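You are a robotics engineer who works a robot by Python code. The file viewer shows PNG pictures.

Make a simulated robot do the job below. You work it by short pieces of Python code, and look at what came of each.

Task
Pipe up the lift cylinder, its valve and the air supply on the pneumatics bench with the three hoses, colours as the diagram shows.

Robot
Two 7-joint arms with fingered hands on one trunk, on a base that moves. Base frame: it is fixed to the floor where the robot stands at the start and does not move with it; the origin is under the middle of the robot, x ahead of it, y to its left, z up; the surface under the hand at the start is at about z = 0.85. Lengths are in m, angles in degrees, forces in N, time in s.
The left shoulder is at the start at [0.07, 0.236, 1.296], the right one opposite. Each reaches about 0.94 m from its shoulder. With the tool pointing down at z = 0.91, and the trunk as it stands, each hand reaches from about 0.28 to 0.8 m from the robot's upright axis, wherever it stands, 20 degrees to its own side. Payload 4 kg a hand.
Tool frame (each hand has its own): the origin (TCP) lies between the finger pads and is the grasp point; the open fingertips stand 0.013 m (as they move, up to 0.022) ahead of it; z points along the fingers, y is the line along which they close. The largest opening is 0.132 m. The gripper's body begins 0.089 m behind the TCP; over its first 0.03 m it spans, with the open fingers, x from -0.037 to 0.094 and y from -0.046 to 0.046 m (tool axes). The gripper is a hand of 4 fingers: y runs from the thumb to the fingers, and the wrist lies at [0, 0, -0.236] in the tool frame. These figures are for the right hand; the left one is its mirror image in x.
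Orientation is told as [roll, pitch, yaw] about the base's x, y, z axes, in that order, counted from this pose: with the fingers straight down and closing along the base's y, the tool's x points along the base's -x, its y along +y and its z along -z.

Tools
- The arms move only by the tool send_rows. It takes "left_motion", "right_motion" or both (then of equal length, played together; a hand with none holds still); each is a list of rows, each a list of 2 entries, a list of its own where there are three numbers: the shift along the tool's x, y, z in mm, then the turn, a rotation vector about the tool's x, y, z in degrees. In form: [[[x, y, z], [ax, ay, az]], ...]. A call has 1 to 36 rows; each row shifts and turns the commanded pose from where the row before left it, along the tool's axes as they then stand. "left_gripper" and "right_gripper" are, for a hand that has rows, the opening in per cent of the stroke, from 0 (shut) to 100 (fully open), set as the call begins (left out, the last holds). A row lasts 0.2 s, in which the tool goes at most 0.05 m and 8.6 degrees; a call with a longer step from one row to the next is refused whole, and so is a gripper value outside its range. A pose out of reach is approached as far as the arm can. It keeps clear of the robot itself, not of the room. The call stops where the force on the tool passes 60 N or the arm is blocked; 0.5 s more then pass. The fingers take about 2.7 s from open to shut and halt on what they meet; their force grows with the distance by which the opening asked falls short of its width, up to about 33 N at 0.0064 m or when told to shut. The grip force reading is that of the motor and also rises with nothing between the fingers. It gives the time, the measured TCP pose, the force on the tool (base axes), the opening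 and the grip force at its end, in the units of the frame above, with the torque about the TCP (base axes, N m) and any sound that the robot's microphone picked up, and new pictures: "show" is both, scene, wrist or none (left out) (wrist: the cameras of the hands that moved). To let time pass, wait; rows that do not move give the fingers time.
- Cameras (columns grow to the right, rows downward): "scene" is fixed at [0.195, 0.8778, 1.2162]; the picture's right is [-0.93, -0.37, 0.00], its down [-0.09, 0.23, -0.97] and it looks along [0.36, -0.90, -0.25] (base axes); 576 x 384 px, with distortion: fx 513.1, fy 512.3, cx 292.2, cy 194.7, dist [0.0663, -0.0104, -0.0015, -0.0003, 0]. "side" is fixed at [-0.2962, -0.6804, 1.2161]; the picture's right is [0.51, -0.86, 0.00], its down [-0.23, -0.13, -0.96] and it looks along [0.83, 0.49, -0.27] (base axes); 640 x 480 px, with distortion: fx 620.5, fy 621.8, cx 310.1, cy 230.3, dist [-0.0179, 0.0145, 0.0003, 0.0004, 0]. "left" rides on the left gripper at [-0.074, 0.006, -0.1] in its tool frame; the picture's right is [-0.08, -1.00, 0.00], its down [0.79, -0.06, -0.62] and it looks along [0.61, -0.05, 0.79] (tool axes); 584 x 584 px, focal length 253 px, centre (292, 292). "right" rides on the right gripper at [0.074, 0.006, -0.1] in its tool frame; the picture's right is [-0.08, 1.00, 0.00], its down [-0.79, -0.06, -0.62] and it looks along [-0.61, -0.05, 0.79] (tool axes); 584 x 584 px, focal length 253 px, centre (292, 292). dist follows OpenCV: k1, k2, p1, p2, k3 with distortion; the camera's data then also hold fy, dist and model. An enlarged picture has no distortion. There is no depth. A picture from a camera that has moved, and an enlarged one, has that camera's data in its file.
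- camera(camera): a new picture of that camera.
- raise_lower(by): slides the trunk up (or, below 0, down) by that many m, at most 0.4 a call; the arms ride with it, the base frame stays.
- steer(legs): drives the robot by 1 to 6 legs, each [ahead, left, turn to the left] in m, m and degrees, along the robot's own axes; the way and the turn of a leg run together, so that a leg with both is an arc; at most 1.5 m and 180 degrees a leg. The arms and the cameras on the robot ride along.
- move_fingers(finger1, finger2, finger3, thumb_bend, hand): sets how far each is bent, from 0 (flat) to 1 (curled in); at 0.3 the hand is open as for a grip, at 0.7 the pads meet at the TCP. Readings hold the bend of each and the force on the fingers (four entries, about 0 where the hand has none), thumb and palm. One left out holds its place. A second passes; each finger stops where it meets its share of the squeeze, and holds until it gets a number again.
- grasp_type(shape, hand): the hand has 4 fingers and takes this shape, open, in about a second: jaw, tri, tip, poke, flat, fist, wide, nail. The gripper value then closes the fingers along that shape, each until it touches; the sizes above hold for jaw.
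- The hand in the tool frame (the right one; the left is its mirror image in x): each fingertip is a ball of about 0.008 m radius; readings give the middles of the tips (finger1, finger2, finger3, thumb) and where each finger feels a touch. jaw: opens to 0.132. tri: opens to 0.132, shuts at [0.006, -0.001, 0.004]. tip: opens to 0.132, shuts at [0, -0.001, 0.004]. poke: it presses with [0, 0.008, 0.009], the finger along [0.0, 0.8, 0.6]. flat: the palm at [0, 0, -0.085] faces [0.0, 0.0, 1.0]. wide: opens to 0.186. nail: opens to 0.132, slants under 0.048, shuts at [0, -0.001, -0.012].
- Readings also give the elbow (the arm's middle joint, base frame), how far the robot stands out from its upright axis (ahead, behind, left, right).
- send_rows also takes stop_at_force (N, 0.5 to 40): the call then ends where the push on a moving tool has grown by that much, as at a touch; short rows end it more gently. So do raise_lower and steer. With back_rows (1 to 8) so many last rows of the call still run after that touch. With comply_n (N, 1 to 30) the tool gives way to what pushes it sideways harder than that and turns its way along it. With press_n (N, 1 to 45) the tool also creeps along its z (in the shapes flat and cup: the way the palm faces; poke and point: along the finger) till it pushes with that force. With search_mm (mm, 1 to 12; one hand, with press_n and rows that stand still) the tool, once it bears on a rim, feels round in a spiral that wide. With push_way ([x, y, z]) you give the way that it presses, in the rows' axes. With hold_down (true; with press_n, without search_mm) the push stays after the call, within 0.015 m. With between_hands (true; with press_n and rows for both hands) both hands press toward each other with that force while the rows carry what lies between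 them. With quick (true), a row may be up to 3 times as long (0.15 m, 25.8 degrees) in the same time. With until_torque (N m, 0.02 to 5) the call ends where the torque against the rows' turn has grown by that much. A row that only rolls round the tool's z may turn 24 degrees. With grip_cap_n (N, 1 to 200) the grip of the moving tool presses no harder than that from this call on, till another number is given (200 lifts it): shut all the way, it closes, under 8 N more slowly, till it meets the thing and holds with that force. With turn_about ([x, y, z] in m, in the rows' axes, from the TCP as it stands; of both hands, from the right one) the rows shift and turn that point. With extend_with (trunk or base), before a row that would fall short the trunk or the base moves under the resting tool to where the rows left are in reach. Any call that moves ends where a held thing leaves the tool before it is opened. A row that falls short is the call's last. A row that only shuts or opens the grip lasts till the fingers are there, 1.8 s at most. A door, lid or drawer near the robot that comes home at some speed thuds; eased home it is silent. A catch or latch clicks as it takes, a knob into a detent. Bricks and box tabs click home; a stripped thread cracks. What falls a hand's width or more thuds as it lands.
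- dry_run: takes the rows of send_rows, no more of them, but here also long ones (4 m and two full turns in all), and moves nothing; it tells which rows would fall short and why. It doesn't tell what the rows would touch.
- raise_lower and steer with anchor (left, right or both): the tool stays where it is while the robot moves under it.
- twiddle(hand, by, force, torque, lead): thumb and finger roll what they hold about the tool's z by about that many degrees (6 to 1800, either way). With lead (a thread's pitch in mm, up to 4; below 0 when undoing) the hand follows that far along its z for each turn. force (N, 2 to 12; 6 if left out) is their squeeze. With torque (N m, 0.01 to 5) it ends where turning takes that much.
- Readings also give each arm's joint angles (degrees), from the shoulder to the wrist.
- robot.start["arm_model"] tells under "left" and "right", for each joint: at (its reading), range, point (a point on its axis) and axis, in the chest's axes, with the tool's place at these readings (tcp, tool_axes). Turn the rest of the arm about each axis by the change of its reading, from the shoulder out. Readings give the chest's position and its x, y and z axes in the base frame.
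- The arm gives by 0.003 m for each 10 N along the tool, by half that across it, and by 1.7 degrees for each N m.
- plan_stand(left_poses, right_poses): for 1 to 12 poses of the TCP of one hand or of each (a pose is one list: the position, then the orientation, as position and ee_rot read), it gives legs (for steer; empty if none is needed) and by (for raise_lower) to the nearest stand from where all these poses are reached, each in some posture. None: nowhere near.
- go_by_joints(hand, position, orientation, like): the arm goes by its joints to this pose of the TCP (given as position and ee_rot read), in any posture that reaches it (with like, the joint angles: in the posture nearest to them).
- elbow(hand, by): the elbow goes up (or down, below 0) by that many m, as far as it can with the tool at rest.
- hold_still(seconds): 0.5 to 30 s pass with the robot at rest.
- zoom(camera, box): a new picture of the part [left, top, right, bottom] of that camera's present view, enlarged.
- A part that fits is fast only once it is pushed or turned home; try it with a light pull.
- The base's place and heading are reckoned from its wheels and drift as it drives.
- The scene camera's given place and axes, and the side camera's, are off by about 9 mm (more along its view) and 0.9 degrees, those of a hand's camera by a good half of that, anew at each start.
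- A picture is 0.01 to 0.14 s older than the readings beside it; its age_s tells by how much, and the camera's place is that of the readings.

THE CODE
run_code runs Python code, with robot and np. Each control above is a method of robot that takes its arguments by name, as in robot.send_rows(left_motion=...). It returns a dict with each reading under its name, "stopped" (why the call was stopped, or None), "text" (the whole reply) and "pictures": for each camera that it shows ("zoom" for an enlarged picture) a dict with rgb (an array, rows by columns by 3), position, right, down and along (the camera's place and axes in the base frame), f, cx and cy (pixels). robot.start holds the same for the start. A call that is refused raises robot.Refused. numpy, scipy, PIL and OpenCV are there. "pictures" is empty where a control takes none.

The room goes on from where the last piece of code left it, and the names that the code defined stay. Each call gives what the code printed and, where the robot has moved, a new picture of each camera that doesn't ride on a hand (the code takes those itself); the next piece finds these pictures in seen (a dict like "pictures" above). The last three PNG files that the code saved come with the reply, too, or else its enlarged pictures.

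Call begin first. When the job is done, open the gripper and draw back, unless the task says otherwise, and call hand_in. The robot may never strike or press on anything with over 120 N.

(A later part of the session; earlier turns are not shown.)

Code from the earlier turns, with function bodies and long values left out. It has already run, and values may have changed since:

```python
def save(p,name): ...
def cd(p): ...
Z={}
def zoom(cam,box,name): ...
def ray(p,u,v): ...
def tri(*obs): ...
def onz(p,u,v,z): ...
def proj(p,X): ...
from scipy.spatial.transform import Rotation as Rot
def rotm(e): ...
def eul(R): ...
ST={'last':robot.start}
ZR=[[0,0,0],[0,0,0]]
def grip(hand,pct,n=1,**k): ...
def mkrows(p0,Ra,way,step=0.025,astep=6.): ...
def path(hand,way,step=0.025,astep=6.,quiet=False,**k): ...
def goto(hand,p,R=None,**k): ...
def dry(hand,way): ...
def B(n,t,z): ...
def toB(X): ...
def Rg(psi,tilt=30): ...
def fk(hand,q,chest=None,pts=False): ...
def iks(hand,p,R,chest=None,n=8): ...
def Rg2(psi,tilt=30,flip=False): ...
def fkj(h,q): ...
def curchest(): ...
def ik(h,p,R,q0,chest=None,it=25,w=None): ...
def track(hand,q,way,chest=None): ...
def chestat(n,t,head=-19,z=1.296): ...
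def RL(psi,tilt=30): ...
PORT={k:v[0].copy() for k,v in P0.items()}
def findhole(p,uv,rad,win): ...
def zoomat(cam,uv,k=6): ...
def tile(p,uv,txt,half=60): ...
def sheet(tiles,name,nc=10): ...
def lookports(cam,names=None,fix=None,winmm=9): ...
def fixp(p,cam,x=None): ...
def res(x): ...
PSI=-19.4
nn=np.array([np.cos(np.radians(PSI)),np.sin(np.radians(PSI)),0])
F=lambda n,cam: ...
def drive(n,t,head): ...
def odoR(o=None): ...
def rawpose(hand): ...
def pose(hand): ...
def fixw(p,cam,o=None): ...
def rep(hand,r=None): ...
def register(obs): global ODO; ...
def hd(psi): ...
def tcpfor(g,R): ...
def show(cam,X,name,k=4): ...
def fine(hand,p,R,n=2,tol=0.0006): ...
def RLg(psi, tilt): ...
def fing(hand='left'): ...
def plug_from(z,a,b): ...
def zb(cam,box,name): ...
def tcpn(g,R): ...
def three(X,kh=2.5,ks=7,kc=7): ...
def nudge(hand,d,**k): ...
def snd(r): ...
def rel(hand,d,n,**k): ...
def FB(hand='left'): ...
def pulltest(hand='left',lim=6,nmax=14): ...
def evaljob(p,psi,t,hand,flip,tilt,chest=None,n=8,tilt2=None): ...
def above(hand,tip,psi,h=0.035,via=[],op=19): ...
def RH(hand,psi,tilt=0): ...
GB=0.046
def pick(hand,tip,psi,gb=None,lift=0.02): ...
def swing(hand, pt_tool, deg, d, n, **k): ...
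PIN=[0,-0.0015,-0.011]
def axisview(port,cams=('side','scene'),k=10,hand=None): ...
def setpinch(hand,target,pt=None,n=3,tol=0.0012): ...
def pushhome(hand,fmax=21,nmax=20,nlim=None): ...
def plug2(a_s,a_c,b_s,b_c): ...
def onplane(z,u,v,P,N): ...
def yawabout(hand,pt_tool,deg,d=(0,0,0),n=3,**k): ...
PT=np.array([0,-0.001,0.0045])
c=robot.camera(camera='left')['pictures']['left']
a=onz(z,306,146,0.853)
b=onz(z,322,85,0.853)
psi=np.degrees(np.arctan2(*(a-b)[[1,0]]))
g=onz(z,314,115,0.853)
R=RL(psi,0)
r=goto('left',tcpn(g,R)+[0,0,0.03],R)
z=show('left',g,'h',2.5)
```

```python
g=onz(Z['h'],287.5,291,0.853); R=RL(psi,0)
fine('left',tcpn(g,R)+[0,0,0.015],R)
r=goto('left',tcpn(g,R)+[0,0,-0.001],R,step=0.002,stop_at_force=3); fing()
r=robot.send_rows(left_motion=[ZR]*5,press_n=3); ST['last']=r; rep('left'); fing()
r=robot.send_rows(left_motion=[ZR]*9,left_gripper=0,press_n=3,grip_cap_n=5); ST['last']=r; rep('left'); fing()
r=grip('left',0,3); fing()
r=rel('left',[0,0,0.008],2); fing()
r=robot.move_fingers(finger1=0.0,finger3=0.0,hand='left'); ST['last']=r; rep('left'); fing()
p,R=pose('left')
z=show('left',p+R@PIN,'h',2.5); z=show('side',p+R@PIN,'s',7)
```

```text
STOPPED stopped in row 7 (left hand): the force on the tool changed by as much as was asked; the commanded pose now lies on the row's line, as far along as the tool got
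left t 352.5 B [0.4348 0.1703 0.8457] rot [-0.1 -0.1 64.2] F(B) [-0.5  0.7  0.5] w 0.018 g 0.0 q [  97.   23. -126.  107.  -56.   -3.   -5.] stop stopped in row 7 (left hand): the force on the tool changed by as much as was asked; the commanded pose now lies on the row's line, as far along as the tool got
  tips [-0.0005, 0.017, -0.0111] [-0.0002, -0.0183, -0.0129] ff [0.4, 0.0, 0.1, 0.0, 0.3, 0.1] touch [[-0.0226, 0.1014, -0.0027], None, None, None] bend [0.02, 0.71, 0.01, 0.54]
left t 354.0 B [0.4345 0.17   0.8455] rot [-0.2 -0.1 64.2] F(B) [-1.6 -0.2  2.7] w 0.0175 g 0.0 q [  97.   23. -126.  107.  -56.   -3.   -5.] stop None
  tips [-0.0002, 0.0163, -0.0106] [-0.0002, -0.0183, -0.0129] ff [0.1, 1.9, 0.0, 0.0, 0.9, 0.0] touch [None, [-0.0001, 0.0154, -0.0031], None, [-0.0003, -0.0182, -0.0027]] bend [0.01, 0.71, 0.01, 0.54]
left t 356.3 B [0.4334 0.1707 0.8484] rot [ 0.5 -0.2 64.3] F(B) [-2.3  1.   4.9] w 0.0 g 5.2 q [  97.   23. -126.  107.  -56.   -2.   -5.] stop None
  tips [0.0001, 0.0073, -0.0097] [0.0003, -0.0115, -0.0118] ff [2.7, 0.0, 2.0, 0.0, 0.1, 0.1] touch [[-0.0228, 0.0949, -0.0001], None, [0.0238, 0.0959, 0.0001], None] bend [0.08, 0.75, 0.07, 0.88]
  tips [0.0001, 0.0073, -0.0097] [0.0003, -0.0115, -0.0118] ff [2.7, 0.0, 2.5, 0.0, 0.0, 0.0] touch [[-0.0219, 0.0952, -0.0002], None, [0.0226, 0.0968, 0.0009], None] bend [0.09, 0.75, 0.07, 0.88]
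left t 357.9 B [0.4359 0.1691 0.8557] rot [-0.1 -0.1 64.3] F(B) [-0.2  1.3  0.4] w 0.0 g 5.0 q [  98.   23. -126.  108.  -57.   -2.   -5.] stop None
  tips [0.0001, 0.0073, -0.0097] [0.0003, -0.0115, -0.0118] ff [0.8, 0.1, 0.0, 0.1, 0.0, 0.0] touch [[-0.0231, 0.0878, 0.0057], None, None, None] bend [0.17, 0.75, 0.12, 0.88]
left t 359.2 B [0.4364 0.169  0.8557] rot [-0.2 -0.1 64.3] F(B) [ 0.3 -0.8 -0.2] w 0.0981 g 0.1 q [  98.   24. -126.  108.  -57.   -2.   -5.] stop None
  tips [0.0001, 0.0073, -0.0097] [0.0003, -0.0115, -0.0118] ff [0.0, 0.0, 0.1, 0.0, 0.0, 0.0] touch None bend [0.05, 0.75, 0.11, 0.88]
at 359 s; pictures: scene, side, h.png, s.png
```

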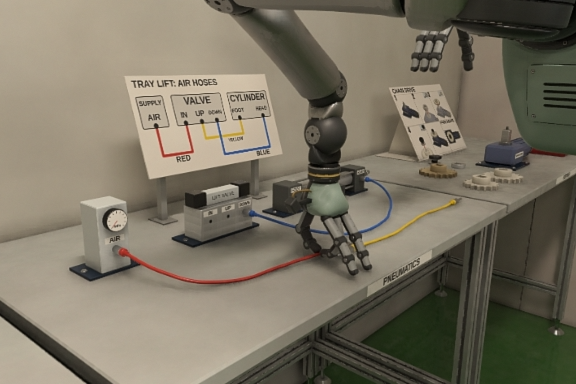

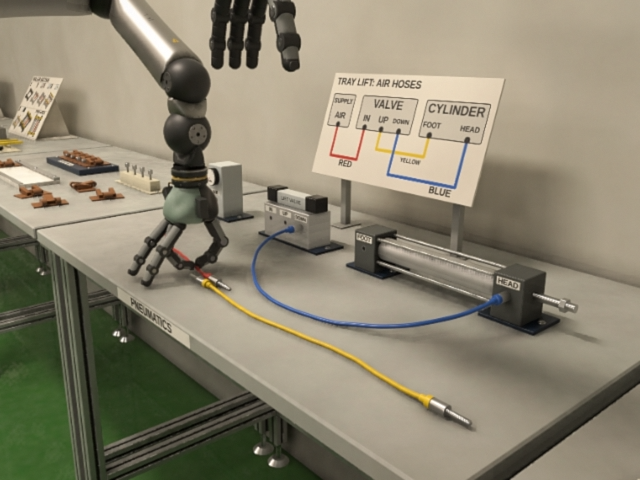

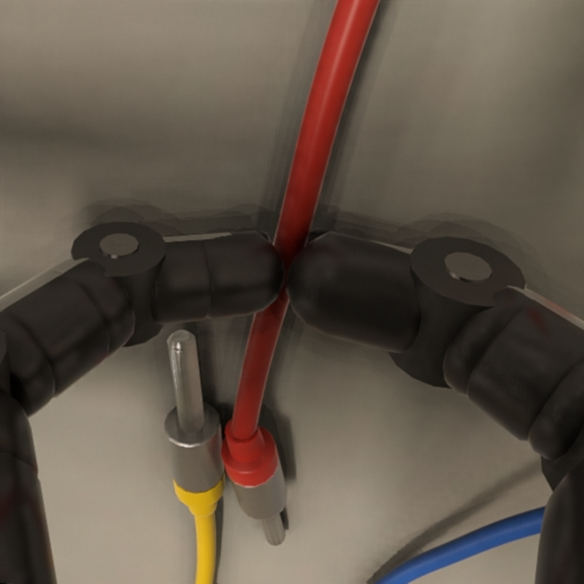

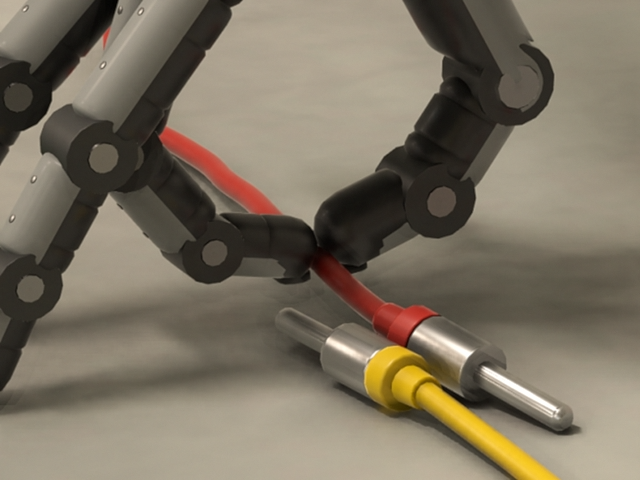

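```python
r=rel('left',[0,0,0.02],3)
ST['last']=robot.grasp_type(shape='nail',hand='left')
r=grip('left',11,2); r=grip('left',11,6); fing()
R=RL(psi,0)@Rot.from_euler('x',2,degrees=True).as_matrix(); print('splayed tip rises by',(R@[0,0.1,0])[2])
fine('left',tcpn(g,R)+[0,0,0.015],R)
z=show('left',g,'h0',2.5); print(proj(z,g))
r=goto('left',tcpn(g,R)+[0,0,-0.001],R,step=0.002,stop_at_force=3); fing()
r=robot.send_rows(left_motion=[ZR]*7,press_n=9); ST['last']=r; rep('left'); fing()
r=robot.send_rows(left_motion=[ZR]*7,left_gripper=0,press_n=9,grip_cap_n=10); ST['last']=r; rep('left'); fing()
r=grip('left',0,3); rep('left'); fing()
p,R=pose('left')
z=show('left',p+R@PIN,'h',2.5); z=show('side',p+R@PIN,'s',7)
```

```text
left t 360.3 B [0.4357 0.1718 0.8755] rot [-0.2 -0.1 64.3] F(B) [-0.4  0.1 -0.1] w 0.101 g 0.1 q [ 100.   24. -124.  110.  -59.   -1.   -4.] stop None
  tips [0.0001, 0.0151, -0.0114] [0.0001, -0.0171, -0.0132] ff [0.0, 0.0, 0.0, 0.0, 0.0, 0.0] touch None bend [0.01, 0.71, 0.01, 0.55]
splayed tip rises by -0.0034899496702500963
[292.3901 291.8631]
STOPPED stopped in row 7 (left hand): the force on the tool changed by as much as was asked; the commanded pose now lies on the row's line, as far along as the tool got
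left t 368.9 B [0.4339 0.1701 0.8479] rot [-1.5 -0.1 64.4] F(B) [0.3 0.1 1.4] w 0.0153 g 0.1 q [  97.   24. -126.  108.  -57.   -5.   -4.] stop stopped in row 7 (left hand): the force on the tool changed by as much as was asked; the commanded pose now lies on the row's line, as far along as the tool got
  tips [0.0001, 0.0151, -0.0114] [0.0001, -0.0171, -0.0132] ff [1.0, 0.1, 0.4, 0.0, 0.0, 0.0] touch [[-0.0231, 0.1019, -0.0052], None, None, None] bend [0.01, 0.71, 0.01, 0.55]
left t 370.8 B [0.4331 0.1694 0.846 ] rot [-1.3 -0.1 64.1] F(B) [0.1 0.4 8.7] w 0.0157 g 0.0 q [  97.   24. -126.  108.  -57.   -5.   -5.] stop None
  tips [0.0, 0.0148, -0.0122] [0.0001, -0.0171, -0.0132] ff [1.1, 5.7, 1.6, 0.0, 0.4, 0.1] touch [[-0.0232, 0.1025, -0.0063], [0.0003, 0.0145, -0.0037], [0.0225, 0.1027, -0.0061], [0.0007, -0.0164, -0.0027]] bend [0.0, 0.71, 0.0, 0.55]
left t 372.6 B [0.4319 0.1695 0.8477] rot [-1.1 -0.2 64.3] F(B) [-2.8  0.5  8.6] w 0.0 g 10.4 q [  97.   24. -126.  108.  -57.   -5.   -4.] stop None
  tips [-0.0003, 0.0072, -0.0105] [0.0002, -0.0112, -0.0119] ff [3.8, 0.4, 2.5, 0.0, 1.8, 0.0] touch [[-0.0228, 0.1007, -0.0046], [0.0, 0.0081, -0.0024], [0.0234, 0.1012, -0.0046], [0.001, -0.0061, -0.0036]] bend [0.03, 0.75, 0.02, 0.88]
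left t 373.4 B [0.4319 0.1695 0.8477] rot [-1.1  0.  64.2] F(B) [-2.4  1.3  8.5] w 0.0 g 10.5 q [  97.   24. -126.  108.  -57.   -5.   -5.] stop None
  tips [-0.0003, 0.0072, -0.0105] [0.0002, -0.0112, -0.0119] ff [3.4, 0.3, 2.8, 0.0, 1.8, 0.1] touch [[-0.023, 0.1003, -0.0044], [-0.0001, 0.0087, -0.0029], [0.0226, 0.102, -0.0055], [0.0007, -0.0074, -0.0031]] bend [0.03, 0.75, 0.02, 0.88]
at 373 s; pictures: scene, side, h0.png, h.png, s.png
```

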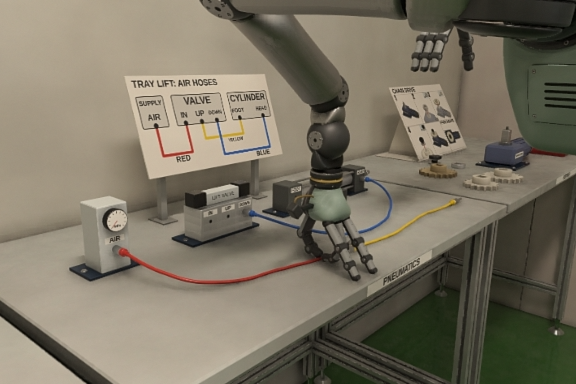

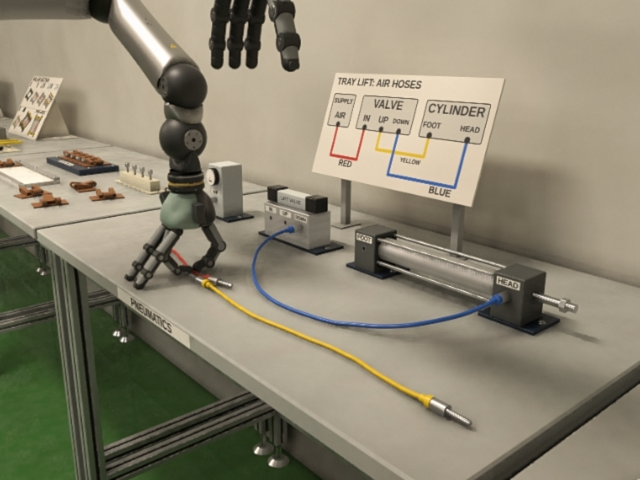

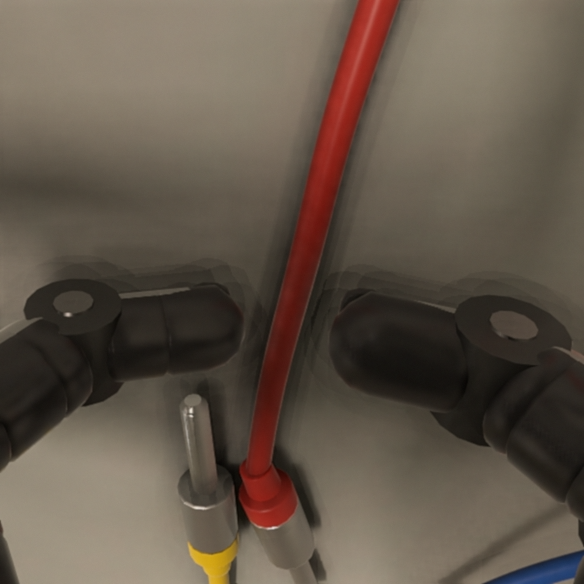

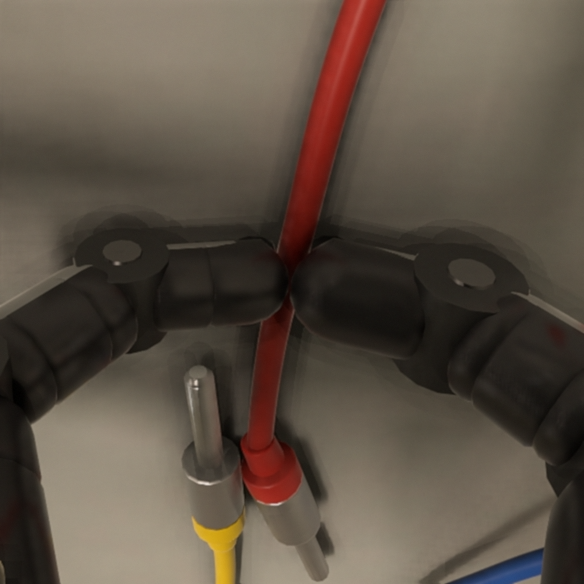

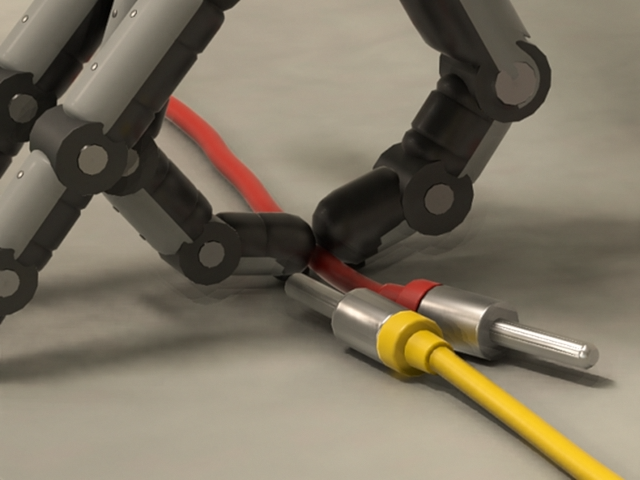

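```python
r=robot.move_fingers(finger1=0.0,finger3=0.0,hand='left'); ST['last']=r
for i in range(4):
    if FB()[2]<1.5: break
    r=rel('left',[0,0,0.001],1)
fing()
r=rel('left',[0.034,-0.012,0.0],10,stop_at_force=6); fing()
p,R=pose('left')
z=show('left',p+R@PIN+0.04*hd(psi),'h',2); z=show('side',p+R@PIN+0.04*hd(psi),'s',5)
```

```text
left t 374.9 B [0.433  0.1705 0.8477] rot [-1.9 -0.1 64.3] F(B) [-1.2  0.2  4.4] w 0.1015 g 2.8 q [  97.   24. -126.  109.  -57.   -6.   -4.] stop None
left t 375.6 B [0.4329 0.1703 0.8479] rot [-1.7  0.  64.2] F(B) [-0.9  1.   2.4] w 0.1003 g 1.3 q [  97.   24. -126.  108.  -57.   -6.   -4.] stop None
left t 377.0 B [0.4329 0.1699 0.8482] rot [-1.8 -0.1 64.3] F(B) [ 0.7 -0.7  1.9] w 0.1008 g 1.0 q [  97.   24. -126.  109.  -57.   -6.   -4.] stop None
left t 377.7 B [0.4332 0.1703 0.848 ] rot [-1.8 -0.1 64.3] F(B) [-0.3 -0.1  1.7] w 0.1016 g 0.6 q [  97.   24. -126.  109.  -57.   -6.   -4.] stop None
  tips [-0.0003, 0.0072, -0.0105] [0.0001, -0.0108, -0.0129] ff [0.3, 0.0, 1.1, 0.0, 0.0, 0.0] touch [[-0.0235, 0.1039, -0.0059], None, [0.023, 0.1027, -0.0062], None] bend [0.0, 0.75, 0.0, 0.88]
left t 380.2 B [0.4678 0.1583 0.8469] rot [-1.8 -0.1 64.2] F(B) [-1.2  0.9  1.9] w 0.101 g 1.2 q [  96.   22. -125.  101.  -57.   -2.   -8.] stop None
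  tips [-0.0003, 0.0072, -0.0105] [0.0001, -0.0108, -0.0129] ff [0.7, 0.2, 2.0, 0.0, 0.0, 0.0] touch [[-0.0231, 0.1025, -0.0057], None, [0.0228, 0.1029, -0.0059], None] bend [0.0, 0.75, 0.0, 0.88]
at 380 s; pictures: scene, side, h.png, s.png
```

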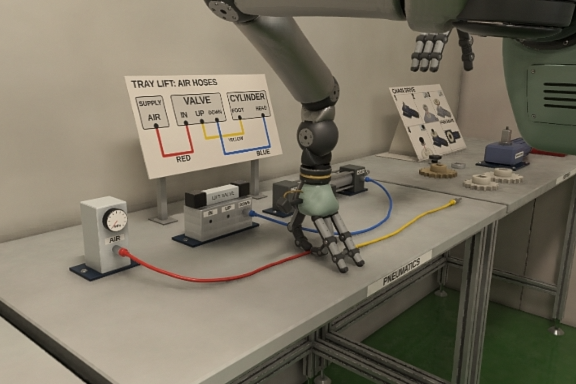

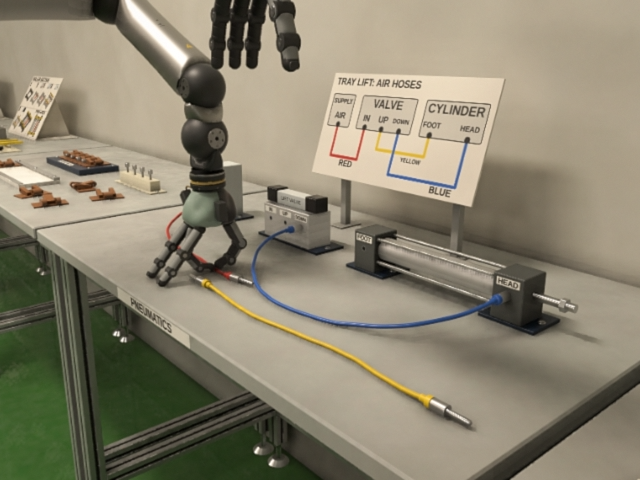

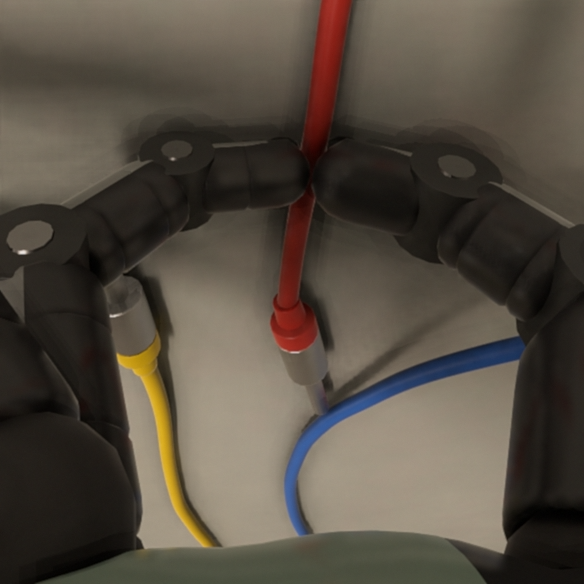

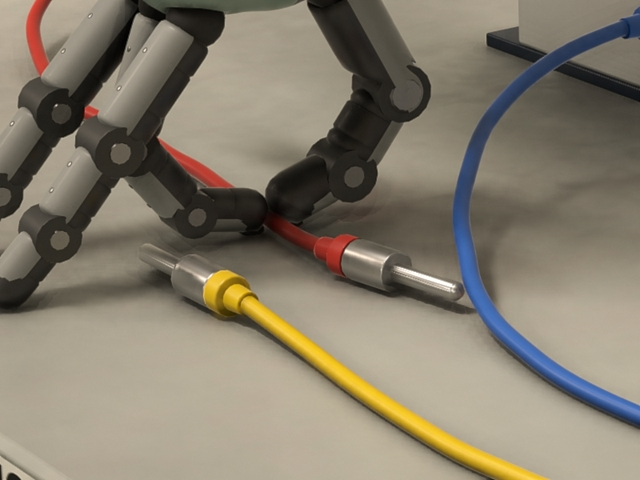

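```python
r=robot.move_fingers(finger2=0.68,hand='left'); ST['last']=r; fing()
r=rel('left',[0,0,0.035],5,stop_at_force=5); fing()
r=rel('left',[0,0,0.03],3)
ST['last']=robot.grasp_type(shape='nail',hand='left')
r=goto('left',B(0.465,0.10,0.90),RL(-103,0),left_gripper=17); r=grip('left',17,5)
z=show('left',B(0.465,0.085,0.857),'h',1.8); z=show('side',B(0.465,0.085,0.857),'s',5)
```

```text
tips [0.0005, 0.0082, -0.0093] [-0.0002, -0.0097, -0.0117] ff [0.8, 3.8, 0.2, 0.0, 0.1, 0.0] touch [[-0.0231, 0.1024, -0.0044], [-0.0006, 0.0077, -0.002], None, None] bend [0.0, 0.74, 0.01, 0.87]
left t 382.6 B [0.4694 0.1588 0.8625] rot [-2.1 -0.2 64.3] F(B) [0.3 0.6 0.6] w 0.0915 g 0.0 q [  98.   22. -124.  103.  -58.   -2.   -8.] stop stopped in row 3 (left hand): the held thing left the tool; the commanded pose is now the measured one
  tips [-0.0004, 0.0066, -0.0037] [-0.0009, -0.0066, -0.0144] ff [0.0, 0.0, 0.0, 0.0, 0.0, 0.0] touch None bend [0.05, 0.73, 0.0, 0.9]
left t 383.7 B [0.4673 0.1596 0.8923] rot [-2.1 -0.2 64.3] F(B) [0.5 0.5 0. ] w 0.0909 g 0.1 q [ 101.   24. -122.  105.  -61.    0.   -6.] stop None
left t 385.8 B [0.4659 0.0983 0.9006] rot [ 0.2  0.1 77. ] F(B) [ 0.2  0.5 -0.4] w 0.0774 g 0.0 q [  98.   16. -117.   97.  -65.    5.    8.] stop None
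at 387 s; pictures: scene, side, h.png, s.png
```

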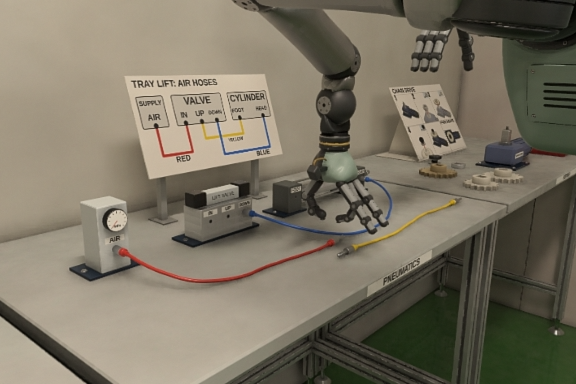

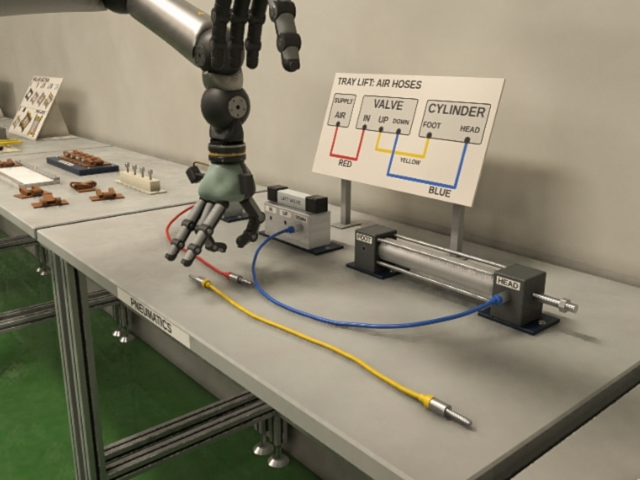

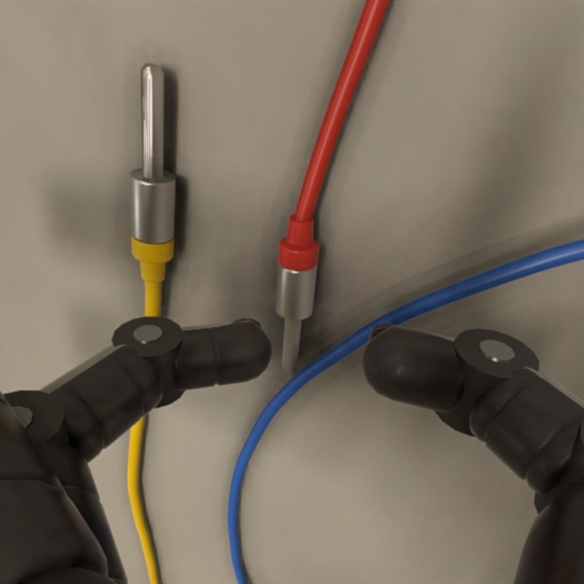

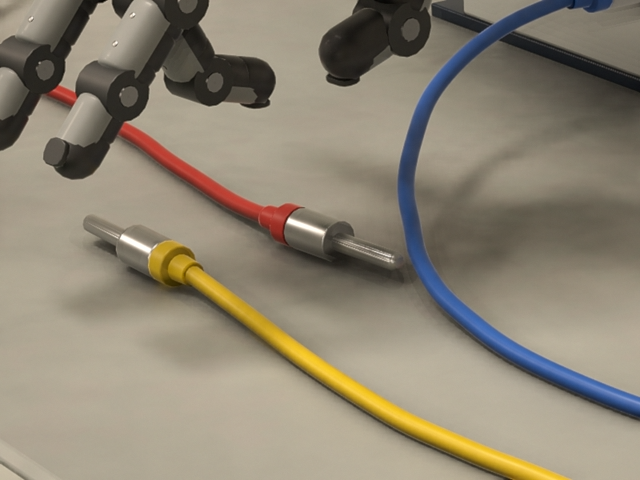

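```python
tip,psi=plug_from(Z['h'],(290,366),(301,222)); print(toB(tip),psi)
g=tip-GB*hd(psi); R=RL(psi,0)
for f in [[0,0.041,-0.017],[0,0.052,-0.017],[0,-0.04,-0.017],[0,-0.053,-0.017],[0.023,0.102,-0.012],[-0.023,0.102,-0.012]]: print(f,toB(tcpn(g,R)+R@f))
print('yellow',[toB(onz(Z['h'],*uv,0.856)) for uv in [(153,210),(153,270),(153,310)]])
print('blue',tri((Z['h'],520,261),(Z['s'],415,130)), [toB(onz(Z['h'],*uv,z)) for uv,z in [((370,330),0.86),((450,287),0.866),((520,261),0.872)]])
r=goto('left',tcpn(g,R)+[0,0,0.03],R,left_gripper=16); r=grip('left',16,2)
z=show('left',tip-0.03*hd(psi),'h',2); print(proj(z,tip-0.0033*hd(psi)),proj(z,tip-0.066*hd(psi)))
```

```text
[0.4718 0.0468 0.857 ] -101.50736809057317
[0, 0.041, -0.017] [0.4233 0.0865 0.862 ]
[0, 0.052, -0.017] [0.4125 0.085  0.862 ]
[0, -0.04, -0.017] [0.5036 0.0977 0.862 ]
[0, -0.053, -0.017] [0.5165 0.0994 0.862 ]
[0.023, 0.102, -0.012] [0.3661 0.0554 0.857 ]
[-0.023, 0.102, -0.012] [0.3598 0.1009 0.857 ]
yellow [array([0.4147, 0.1064, 0.856 ]), array([0.4149, 0.0843, 0.856 ]), array([0.4151, 0.0672, 0.856 ])]
blue (array([ 0.5377, -0.0634,  0.8741]), [0.0012, 0.0012]) [array([0.4973, 0.0756, 0.86  ]), array([0.5165, 0.1017, 0.866 ]), array([0.531 , 0.1174, 0.872 ])]
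left t 388.3 B [0.4643 0.0909 0.8755] rot [-0.2  0.  78.3] F(B) [-0.5  1.   0.3] w 0.0211 g 0.0 q [  96.   13. -119.   94.  -62.    3.    9.] stop None
[283.5036 356.9634] [305.9067 174.8988]
at 389 s; pictures: scene, side, h.png
```

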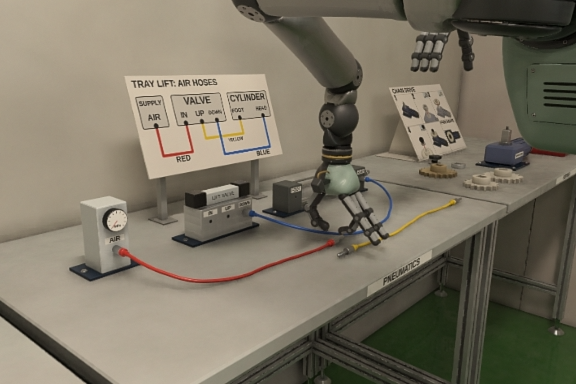

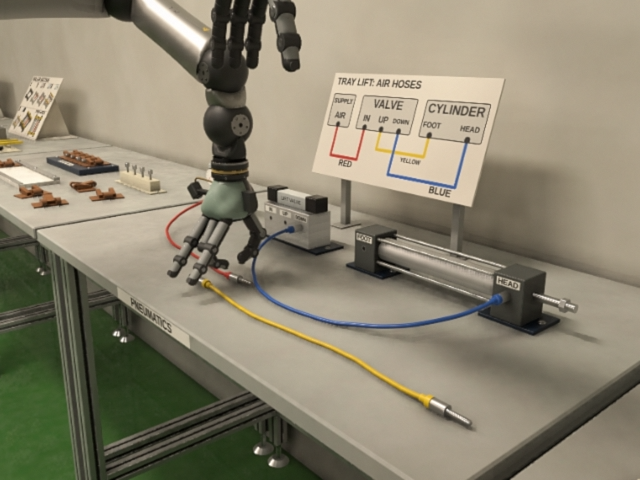

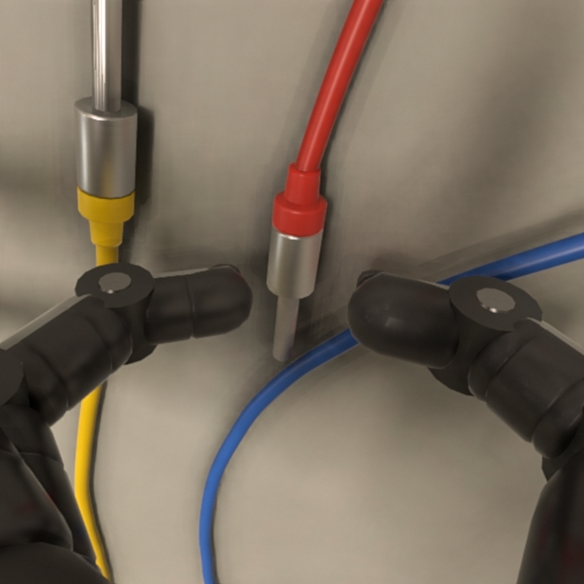

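```python
tip,psi=plug_from(Z['h'],(283,353),(305,175)); print(toB(tip),psi)
r=grip('left',14,3)
ok=pick('left',tip,psi,lift=0.03)
p,R=pose('left')
z=show('left',p+R@PIN+0.01*hd(psi),'h',2); z=show('side',p+R@PIN,'s',5)
```

```text
[0.4712 0.0485 0.857 ] -101.60452840743334
left t 391.5 B [0.4634 0.0948 0.855 ] rot [ 0.4  0.2 78.3] F(B) [-0.9  0.4 -0.1] w 0.0184 g 0.0 q [  94.   14. -120.   93.  -61.    3.    7.] stop None
STOPPED stopped in row 7 (left hand): the force on the tool changed by as much as was asked; the commanded pose now lies on the row's line, as far along as the tool got
left t 393.5 B [0.4649 0.0939 0.8464] rot [ 0.   0.2 78.3] F(B) [-0.6 -0.5 -0.4] w 0.0189 g 0.0 q [  93.   13. -120.   92.  -60.    2.    7.] stop stopped in row 7 (left hand): the force on the tool changed by as much as was asked; the commanded pose now lies on the row's line, as far along as the tool got
  tips [-0.0002, 0.0169, -0.0106] [-0.0002, -0.0191, -0.0131] ff [0.2, 0.1, 0.0, 0.0, 0.0, 0.1] touch None bend [0.02, 0.7, 0.01, 0.54]
left t 394.7 B [0.464  0.0956 0.8461] rot [ 0.   0.2 78.3] F(B) [ 0.9 -0.   1.8] w 0.0189 g 0.0 q [  93.   13. -120.   92.  -60.    1.    7.] stop None
  tips [-0.0002, 0.0169, -0.0106] [-0.0002, -0.0191, -0.0131] ff [0.4, 0.8, 0.0, 0.0, 0.5, 0.1] touch [[-0.0229, 0.1013, -0.0033], [0.0005, 0.0178, -0.0033], None, [0.0002, -0.0195, -0.003]] bend [0.02, 0.7, 0.01, 0.54]
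left t 396.7 B [0.4615 0.0946 0.8473] rot [ 1.1  0.3 78.2] F(B) [-3.4 -0.1  7. ] w 0.0096 g 6.1 q [  93.   13. -120.   92.  -60.    3.    6.] stop None
  tips [-0.0003, 0.0117, -0.0112] [0.0004, -0.0147, -0.013] ff [3.0, 4.7, 3.4, 0.0, 4.6, 0.1] touch [[-0.0229, 0.095, -0.0005], [-0.0008, 0.0065, -0.0109], [0.0232, 0.0954, 0.0001], [-0.0009, -0.0088, -0.0107]] bend [0.08, 0.73, 0.08, 0.56]
left t 398.3 B [0.4648 0.0949 0.8587] rot [ 0.1  0.1 78.2] F(B) [-1.   0.3  0.7] w 0.0096 g 5.8 q [  94.   14. -119.   94.  -61.    2.    8.] stop None
  tips [-0.0003, 0.0117, -0.0112] [0.0004, -0.0147, -0.013] ff [0.7, 5.0, 0.0, 0.0, 4.8, 0.0] touch [[-0.0231, 0.0821, 0.0093], [-0.0008, 0.0065, -0.011], None, [-0.0007, -0.0085, -0.0112]] bend [0.22, 0.73, 0.16, 0.56]
left t 399.3 B [0.4644 0.0948 0.8589] rot [ 0.4  0.  78.2] F(B) [-0.7  0.1  1. ] w 0.0086 g 14.1 q [  94.   14. -119.   94.  -61.    2.    8.] stop None
  tips [-0.0001, 0.0104, -0.0112] [0.0004, -0.0147, -0.013] ff [0.9, 11.9, 0.9, 0.0, 11.6, 0.0] touch [[-0.0228, 0.0802, 0.0103], [0.0001, 0.006, -0.0106], [0.0232, 0.0809, 0.0105], [-0.0009, -0.0083, -0.0106]] bend [0.25, 0.73, 0.24, 0.9]
left t 400.1 B [0.4637 0.0953 0.8752] rot [ 0.   0.2 78.3] F(B) [0.1 0.  0.4] w 0.0086 g 13.8 q [  96.   14. -118.   95.  -63.    3.    8.] stop None
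at 400 s; pictures: scene, side, h.png, s.png
```

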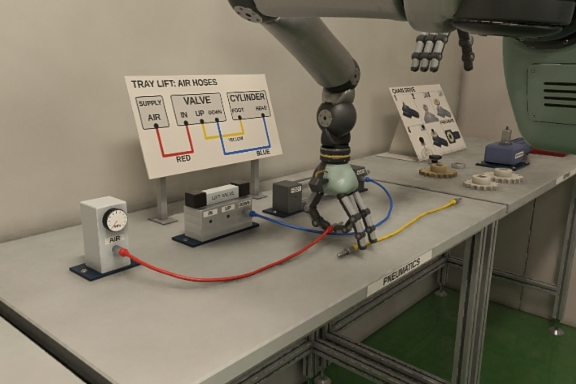

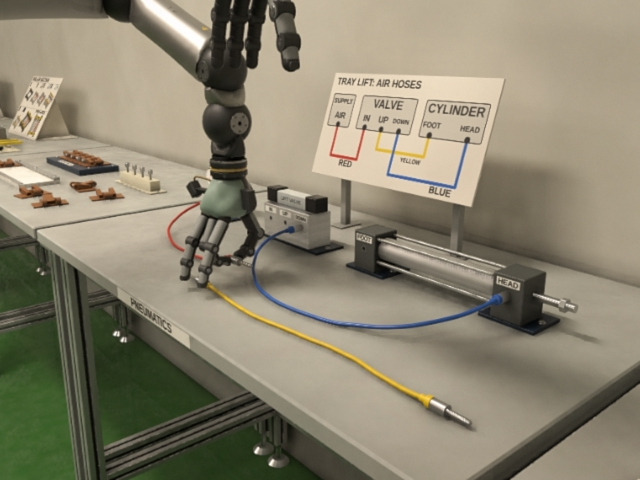

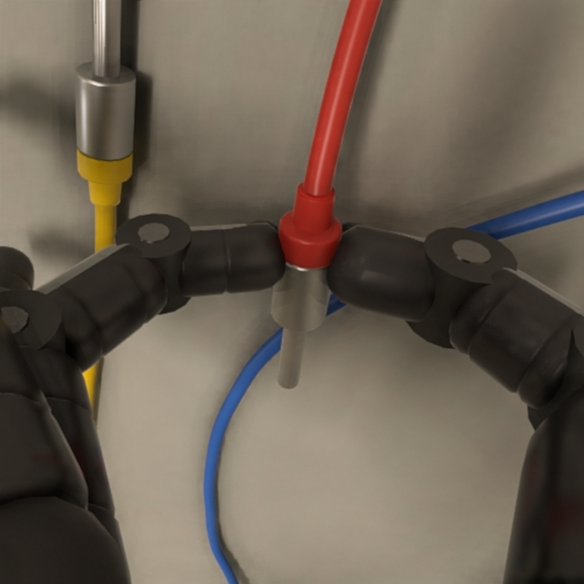

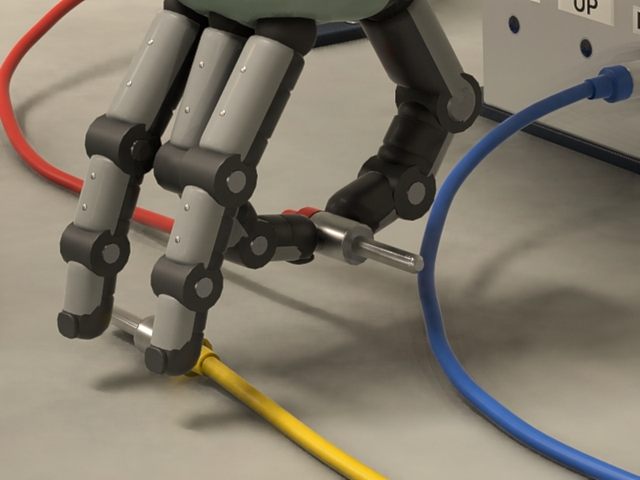

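```python
r=rel('left',[0,0,-0.012],3)
r=robot.move_fingers(finger1=0.0,finger3=0.0,hand='left'); ST['last']=r; rep('left'); fing()
r=robot.hold_still(seconds=0.6); ST['last']=r; fing()
def RR(psi,tilt=0,roll=15): 
    return Rot.from_rotvec(-np.radians(roll)*hd(psi)).as_matrix()@RL(psi,tilt)
print(RR(PSI)@[0,0.1,0])
def W(n,t,z,psi,tilt=0,roll=15,pt=None):
    R=RR(psi,tilt,roll); return (B(n,t,z)-R@np.array(PIN if pt is None else pt),R)
I=toB(PORT['IN'])
way=[W(0.465,0.10,0.892,-101,0,8),W(0.48,0.16,0.90,-90),W(0.51,0.21,0.90,-62),W(0.555,0.245,0.898,-36),W(0.592,I[1],0.895,PSI-2)]
print(dry('left',way+[W(0.63,I[1],0.895,PSI-2),W(0.645,I[1],0.895,PSI,32,15,PT)]))
if min(r['left_finger forces'][1],r['left_finger forces'][4])>8:
  for w in way:
    r=path('left',[w],step=0.01,astep=4); fing()
    if r['stopped']: break
axisview('IN',('left','side','scene'),8)
```

```text
left t 401.2 B [0.4642 0.0961 0.865 ] rot [ 0.1  0.2 78.3] F(B) [ 0.7  0.5 -0.8] w 0.0086 g 14.1 q [  95.   14. -119.   94.  -62.    2.    8.] stop None
left t 402.1 B [0.4642 0.0962 0.8652] rot [ 0.   0.2 78.3] F(B) [0.9 0.5 0.1] w 0.1003 g 11.8 q [  95.   14. -119.   94.  -62.    2.    8.] stop None
  tips [-0.0001, 0.0104, -0.0112] [0.0004, -0.0147, -0.013] ff [0.1, 11.9, 0.1, 0.1, 11.6, 0.0] touch [None, [-0.0004, 0.0059, -0.0107], None, [-0.0014, -0.0077, -0.0112]] bend [0.06, 0.73, 0.05, 0.9]
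  tips [-0.0001, 0.0104, -0.0112] [0.0004, -0.0147, -0.013] ff [0.0, 11.8, 0.0, 0.1, 11.6, 0.0] touch [None, [-0.0003, 0.0061, -0.0105], None, [-0.0015, -0.0078, -0.011]] bend [0.02, 0.73, 0.01, 0.9]
[-0.0321 -0.0911  0.0259]
every row is in reach
left fingertips at the last pose, as now bent (base frame): [[0.636, -0.062, 0.922], [0.684, 0.018, 0.912], [0.674, -0.069, 0.947], [0.691, 0.042, 0.906]]
left t 403.8 B [0.4624 0.1003 0.8805] rot [ 8.   0.  79.1] F(B) [ 0.2  0.6 -0.4] w 0.1031 g 11.6 q [  95.   15. -117.   90.  -64.   13.    4.] stop None
  tips [-0.0001, 0.0104, -0.0112] [0.0006, -0.0143, -0.0128] ff [0.0, 11.7, 0.0, 0.1, 11.5, 0.0] touch [None, [0.0002, 0.0067, -0.0115], None, [-0.0011, -0.0077, -0.0105]] bend [0.02, 0.73, 0.01, 0.9]
left t 405.6 B [0.4753 0.1574 0.8885] rot [15.1 -0.1 90. ] F(B) [-0.5 -0.2 -0.2] w 0.1031 g 11.5 q [  96.   25. -118.   90.  -64.   20.    5.] stop None
  tips [-0.0001, 0.0104, -0.0112] [0.0006, -0.0143, -0.0128] ff [0.0, 11.8, 0.0, 0.1, 11.4, 0.0] touch [None, [0.0002, 0.006, -0.0103], None, [-0.0006, -0.0084, -0.011]] bend [0.02, 0.73, 0.01, 0.9]
left t 407.7 B [0.508  0.2068 0.8902] rot [ 14.9  -0.1 118. ] F(B) [ 0.6 -0.1 -0.4] w 0.1031 g 11.3 q [  93.   37. -113.   92.  -63.   16.   23.] stop None
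  tips [-0.0001, 0.0104, -0.0112] [0.0006, -0.0143, -0.0128] ff [0.1, 11.8, 0.1, 0.1, 11.4, 0.0] touch [None, [0.0, 0.0057, -0.0108], None, [-0.0016, -0.0083, -0.0118]] bend [0.02, 0.74, 0.01, 0.9]
left t 410.2 B [0.5523 0.2415 0.8869] rot [ 15.3   0.2 144.1] F(B) [-0.4 -0.4 -0.5] w 0.103 g 12.2 q [  92.   43. -112.   89.  -59.   13.   42.] stop None
  tips [-0.0001, 0.0104, -0.0112] [0.0006, -0.0143, -0.0128] ff [0.0, 11.8, 0.1, 0.0, 11.5, 0.0] touch [None, [-0.0001, 0.0068, -0.0108], None, [-0.0016, -0.0079, -0.0122]] bend [0.02, 0.74, 0.01, 0.9]
left t 411.6 B [0.5906 0.248  0.885 ] rot [ 15.   -0.1 158.7] F(B) [ 0.1 -0.7 -0.1] w 0.103 g 11.6 q [  90.   42. -110.   82.  -59.   12.   51.] stop None
  tips [-0.0001, 0.0104, -0.0112] [0.0006, -0.0143, -0.0128] ff [0.1, 11.8, 0.0, 0.0, 11.5, 0.0] touch [None, [0.0007, 0.0068, -0.0111], None, [-0.001, -0.0085, -0.0121]] bend [0.02, 0.74, 0.01, 0.9]
at 412 s; pictures: scene, side, h.png, s.png, c.png
```

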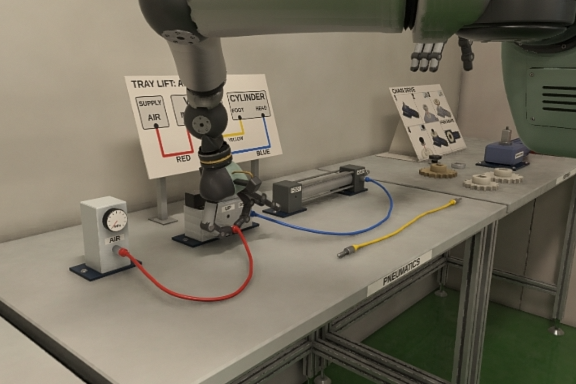

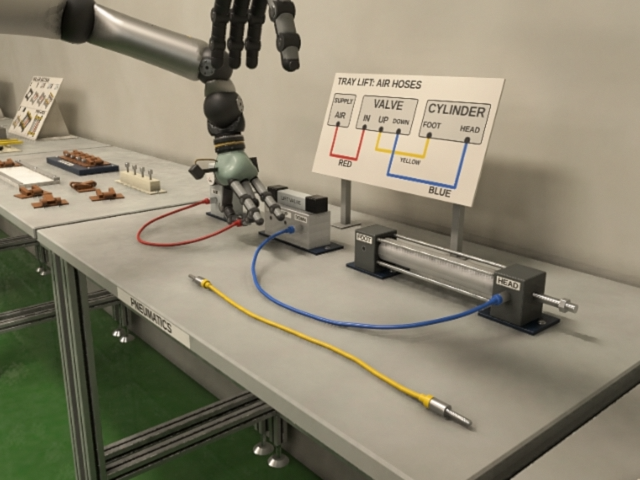

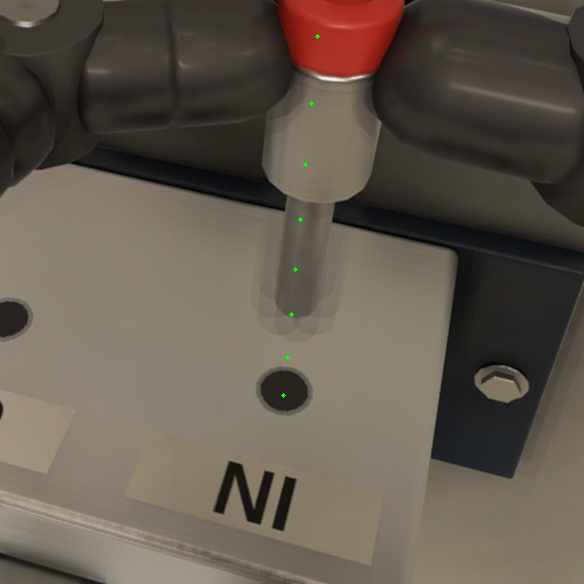

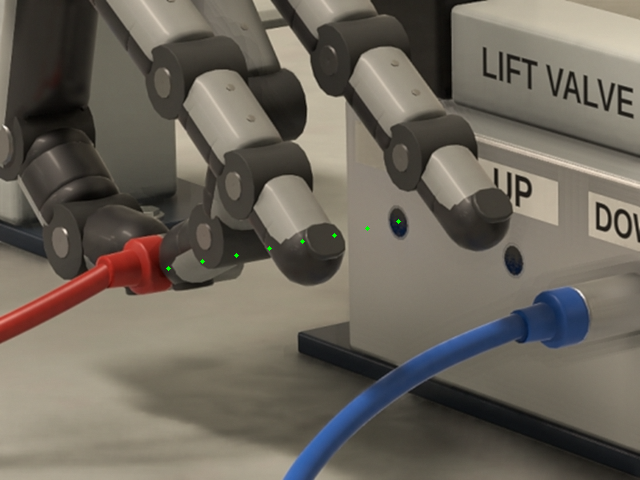

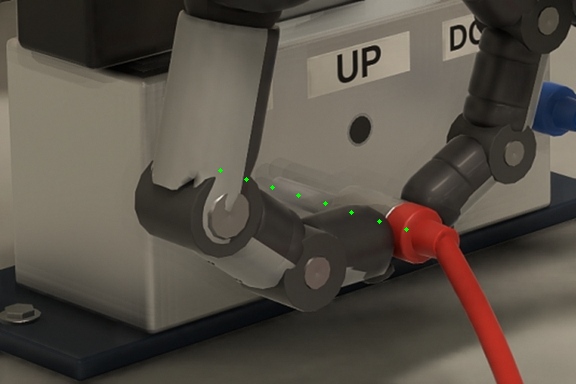

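```python
Xh=onplane(Z['h'],284.5,390,PORT['IN'],nn); off=PORT['IN']-Xh; print('hand cam offset',toB(off))
zh=dict(Z['h']); zh['position']=zh['position']+off
Xt,e=tri((zh,296,297),(Z['c'],280,186)); print(toB(Xt),e,toB(PORT['IN']))
Xb,e=tri((Z['s'],107,274),(Z['c'],447,241)); print(toB(Xb),e,np.linalg.norm(Xt-Xb))
d=toB(Xt-Xb); yw=np.degrees(np.arctan2(d[1],d[0])); pt_=np.degrees(np.arctan2(d[2],d[0])); print('yaw',yw,'pitch',pt_)
p,R=pose('left'); TIPT=R.T@(Xt-p); print('tip in tool',TIPT)
d=toB(PORT['IN']-Xt)-[0.009,0,0]; print(d)
r=yawabout('left',TIPT,-yw*0.6,d,n=5)
z=show('left',PORT['IN']-0.01*nn,'h',5); print(proj(z,PORT['IN']),proj(z,PORT['IN']-0.009*nn))
z=show('scene',PORT['IN']-0.02*nn,'c',11); print(proj(z,PORT['IN']),proj(z,PORT['IN']-0.009*nn))
z=show('side',PORT['IN']-0.02*nn,'s',11); print(proj(z,PORT['IN']),proj(z,PORT['IN']-0.009*nn))
```

```text
hand cam offset [0.    0.    0.001]
[0.6357 0.2522 0.8963] [0.0001, 0.0001] [0.6598 0.2516 0.8952]
[0.5733 0.2535 0.8964] [0.0, 0.0] 0.06239873456466455
yaw -1.155537852664845 pitch -0.03236018361588597
tip in tool [ 0.0449 -0.0026 -0.0125]
[ 0.0151 -0.0006 -0.0011]
left t 412.8 B [0.6076 0.2453 0.885 ] rot [ 15.   -0.3 159.1] F(B) [-0.2 -1.6 -0.3] w 0.103 g 11.2 q [  90.   39. -110.   78.  -59.   14.   50.] stop None
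[284.1967 346.39  ] [290.522 297.509]
[216.9152 167.7226] [248.5537 177.7048]
[405.1942 225.336 ] [365.9446 233.3148]
at 413 s; pictures: scene, side, h.png, c.png, s.png
```

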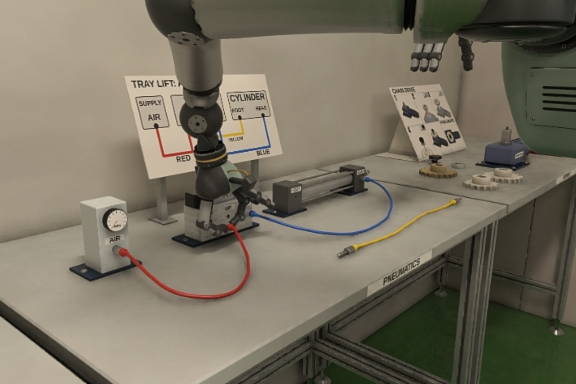

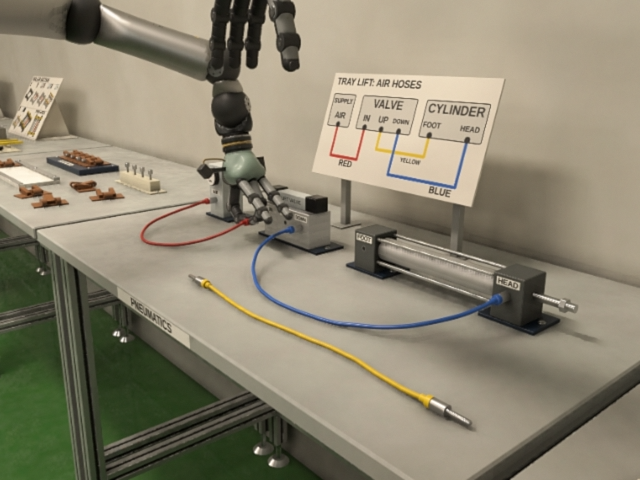

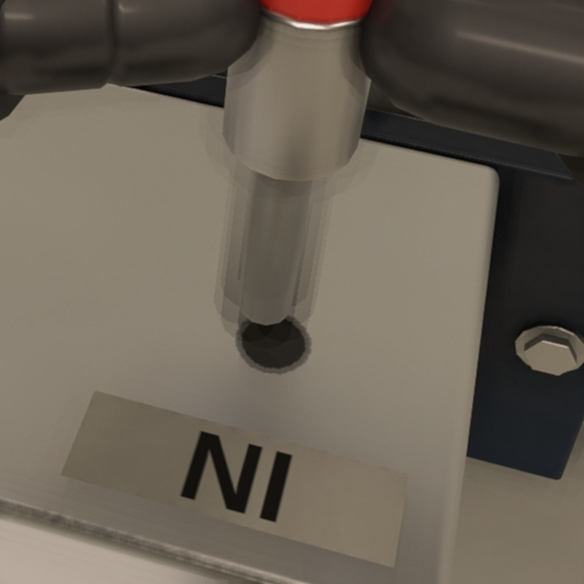

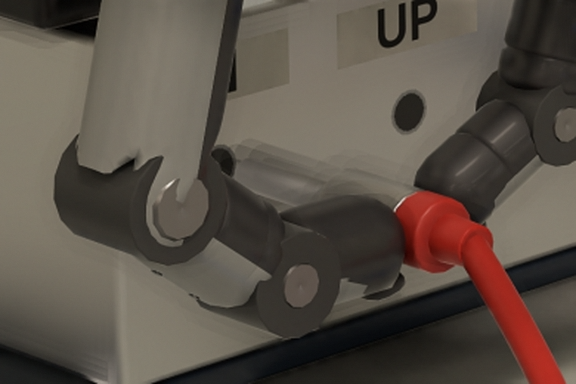

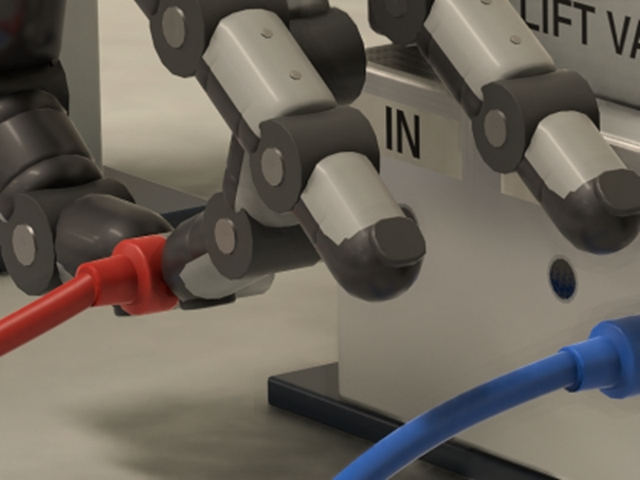

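```python
r=rel('left',[0,0.0013,0],1)
r=rel('left',[0.019,0,0],12,stop_at_force=3.5); fing()
p,R=pose('left'); print(toB(p+R@PIN),[toB(p+R@np.array(f)) for f in r['left_fingertips']])
axisview('IN',('left','side','scene'),9)
```

```text
left t 413.4 B [0.6059 0.2469 0.8852] rot [ 15.   -0.2 159.1] F(B) [ 0.  -0.6  1. ] w 0.103 g 11.5 q [  90.   39. -110.   78.  -59.   14.   50.] stop None
left t 416.4 B [0.6223 0.2461 0.8834] rot [ 15.   -0.2 159.1] F(B) [-0.6  0.1 -0.1] w 0.103 g 11.9 q [  90.   37. -110.   73.  -60.   16.   48.] stop stopped in row 12 (left hand): the force on the tool changed by as much as was asked; the commanded pose now lies on the row's line, as far along as the tool got
  tips [-0.0001, 0.0104, -0.0112] [0.0006, -0.0143, -0.0128] ff [0.0, 11.8, 0.0, 0.0, 11.4, 0.0] touch [None, [0.0003, 0.005, -0.0107], None, [-0.0002, -0.008, -0.0125]] bend [0.02, 0.74, 0.01, 0.9]
[0.6225 0.2504 0.8937] [array([0.5972, 0.1518, 0.92  ]), array([0.6221, 0.2389, 0.897 ]), array([0.6425, 0.1498, 0.9214]), array([0.6234, 0.2632, 0.8921])]
at 416 s; pictures: scene, side, h.png, s.png, c.png
```

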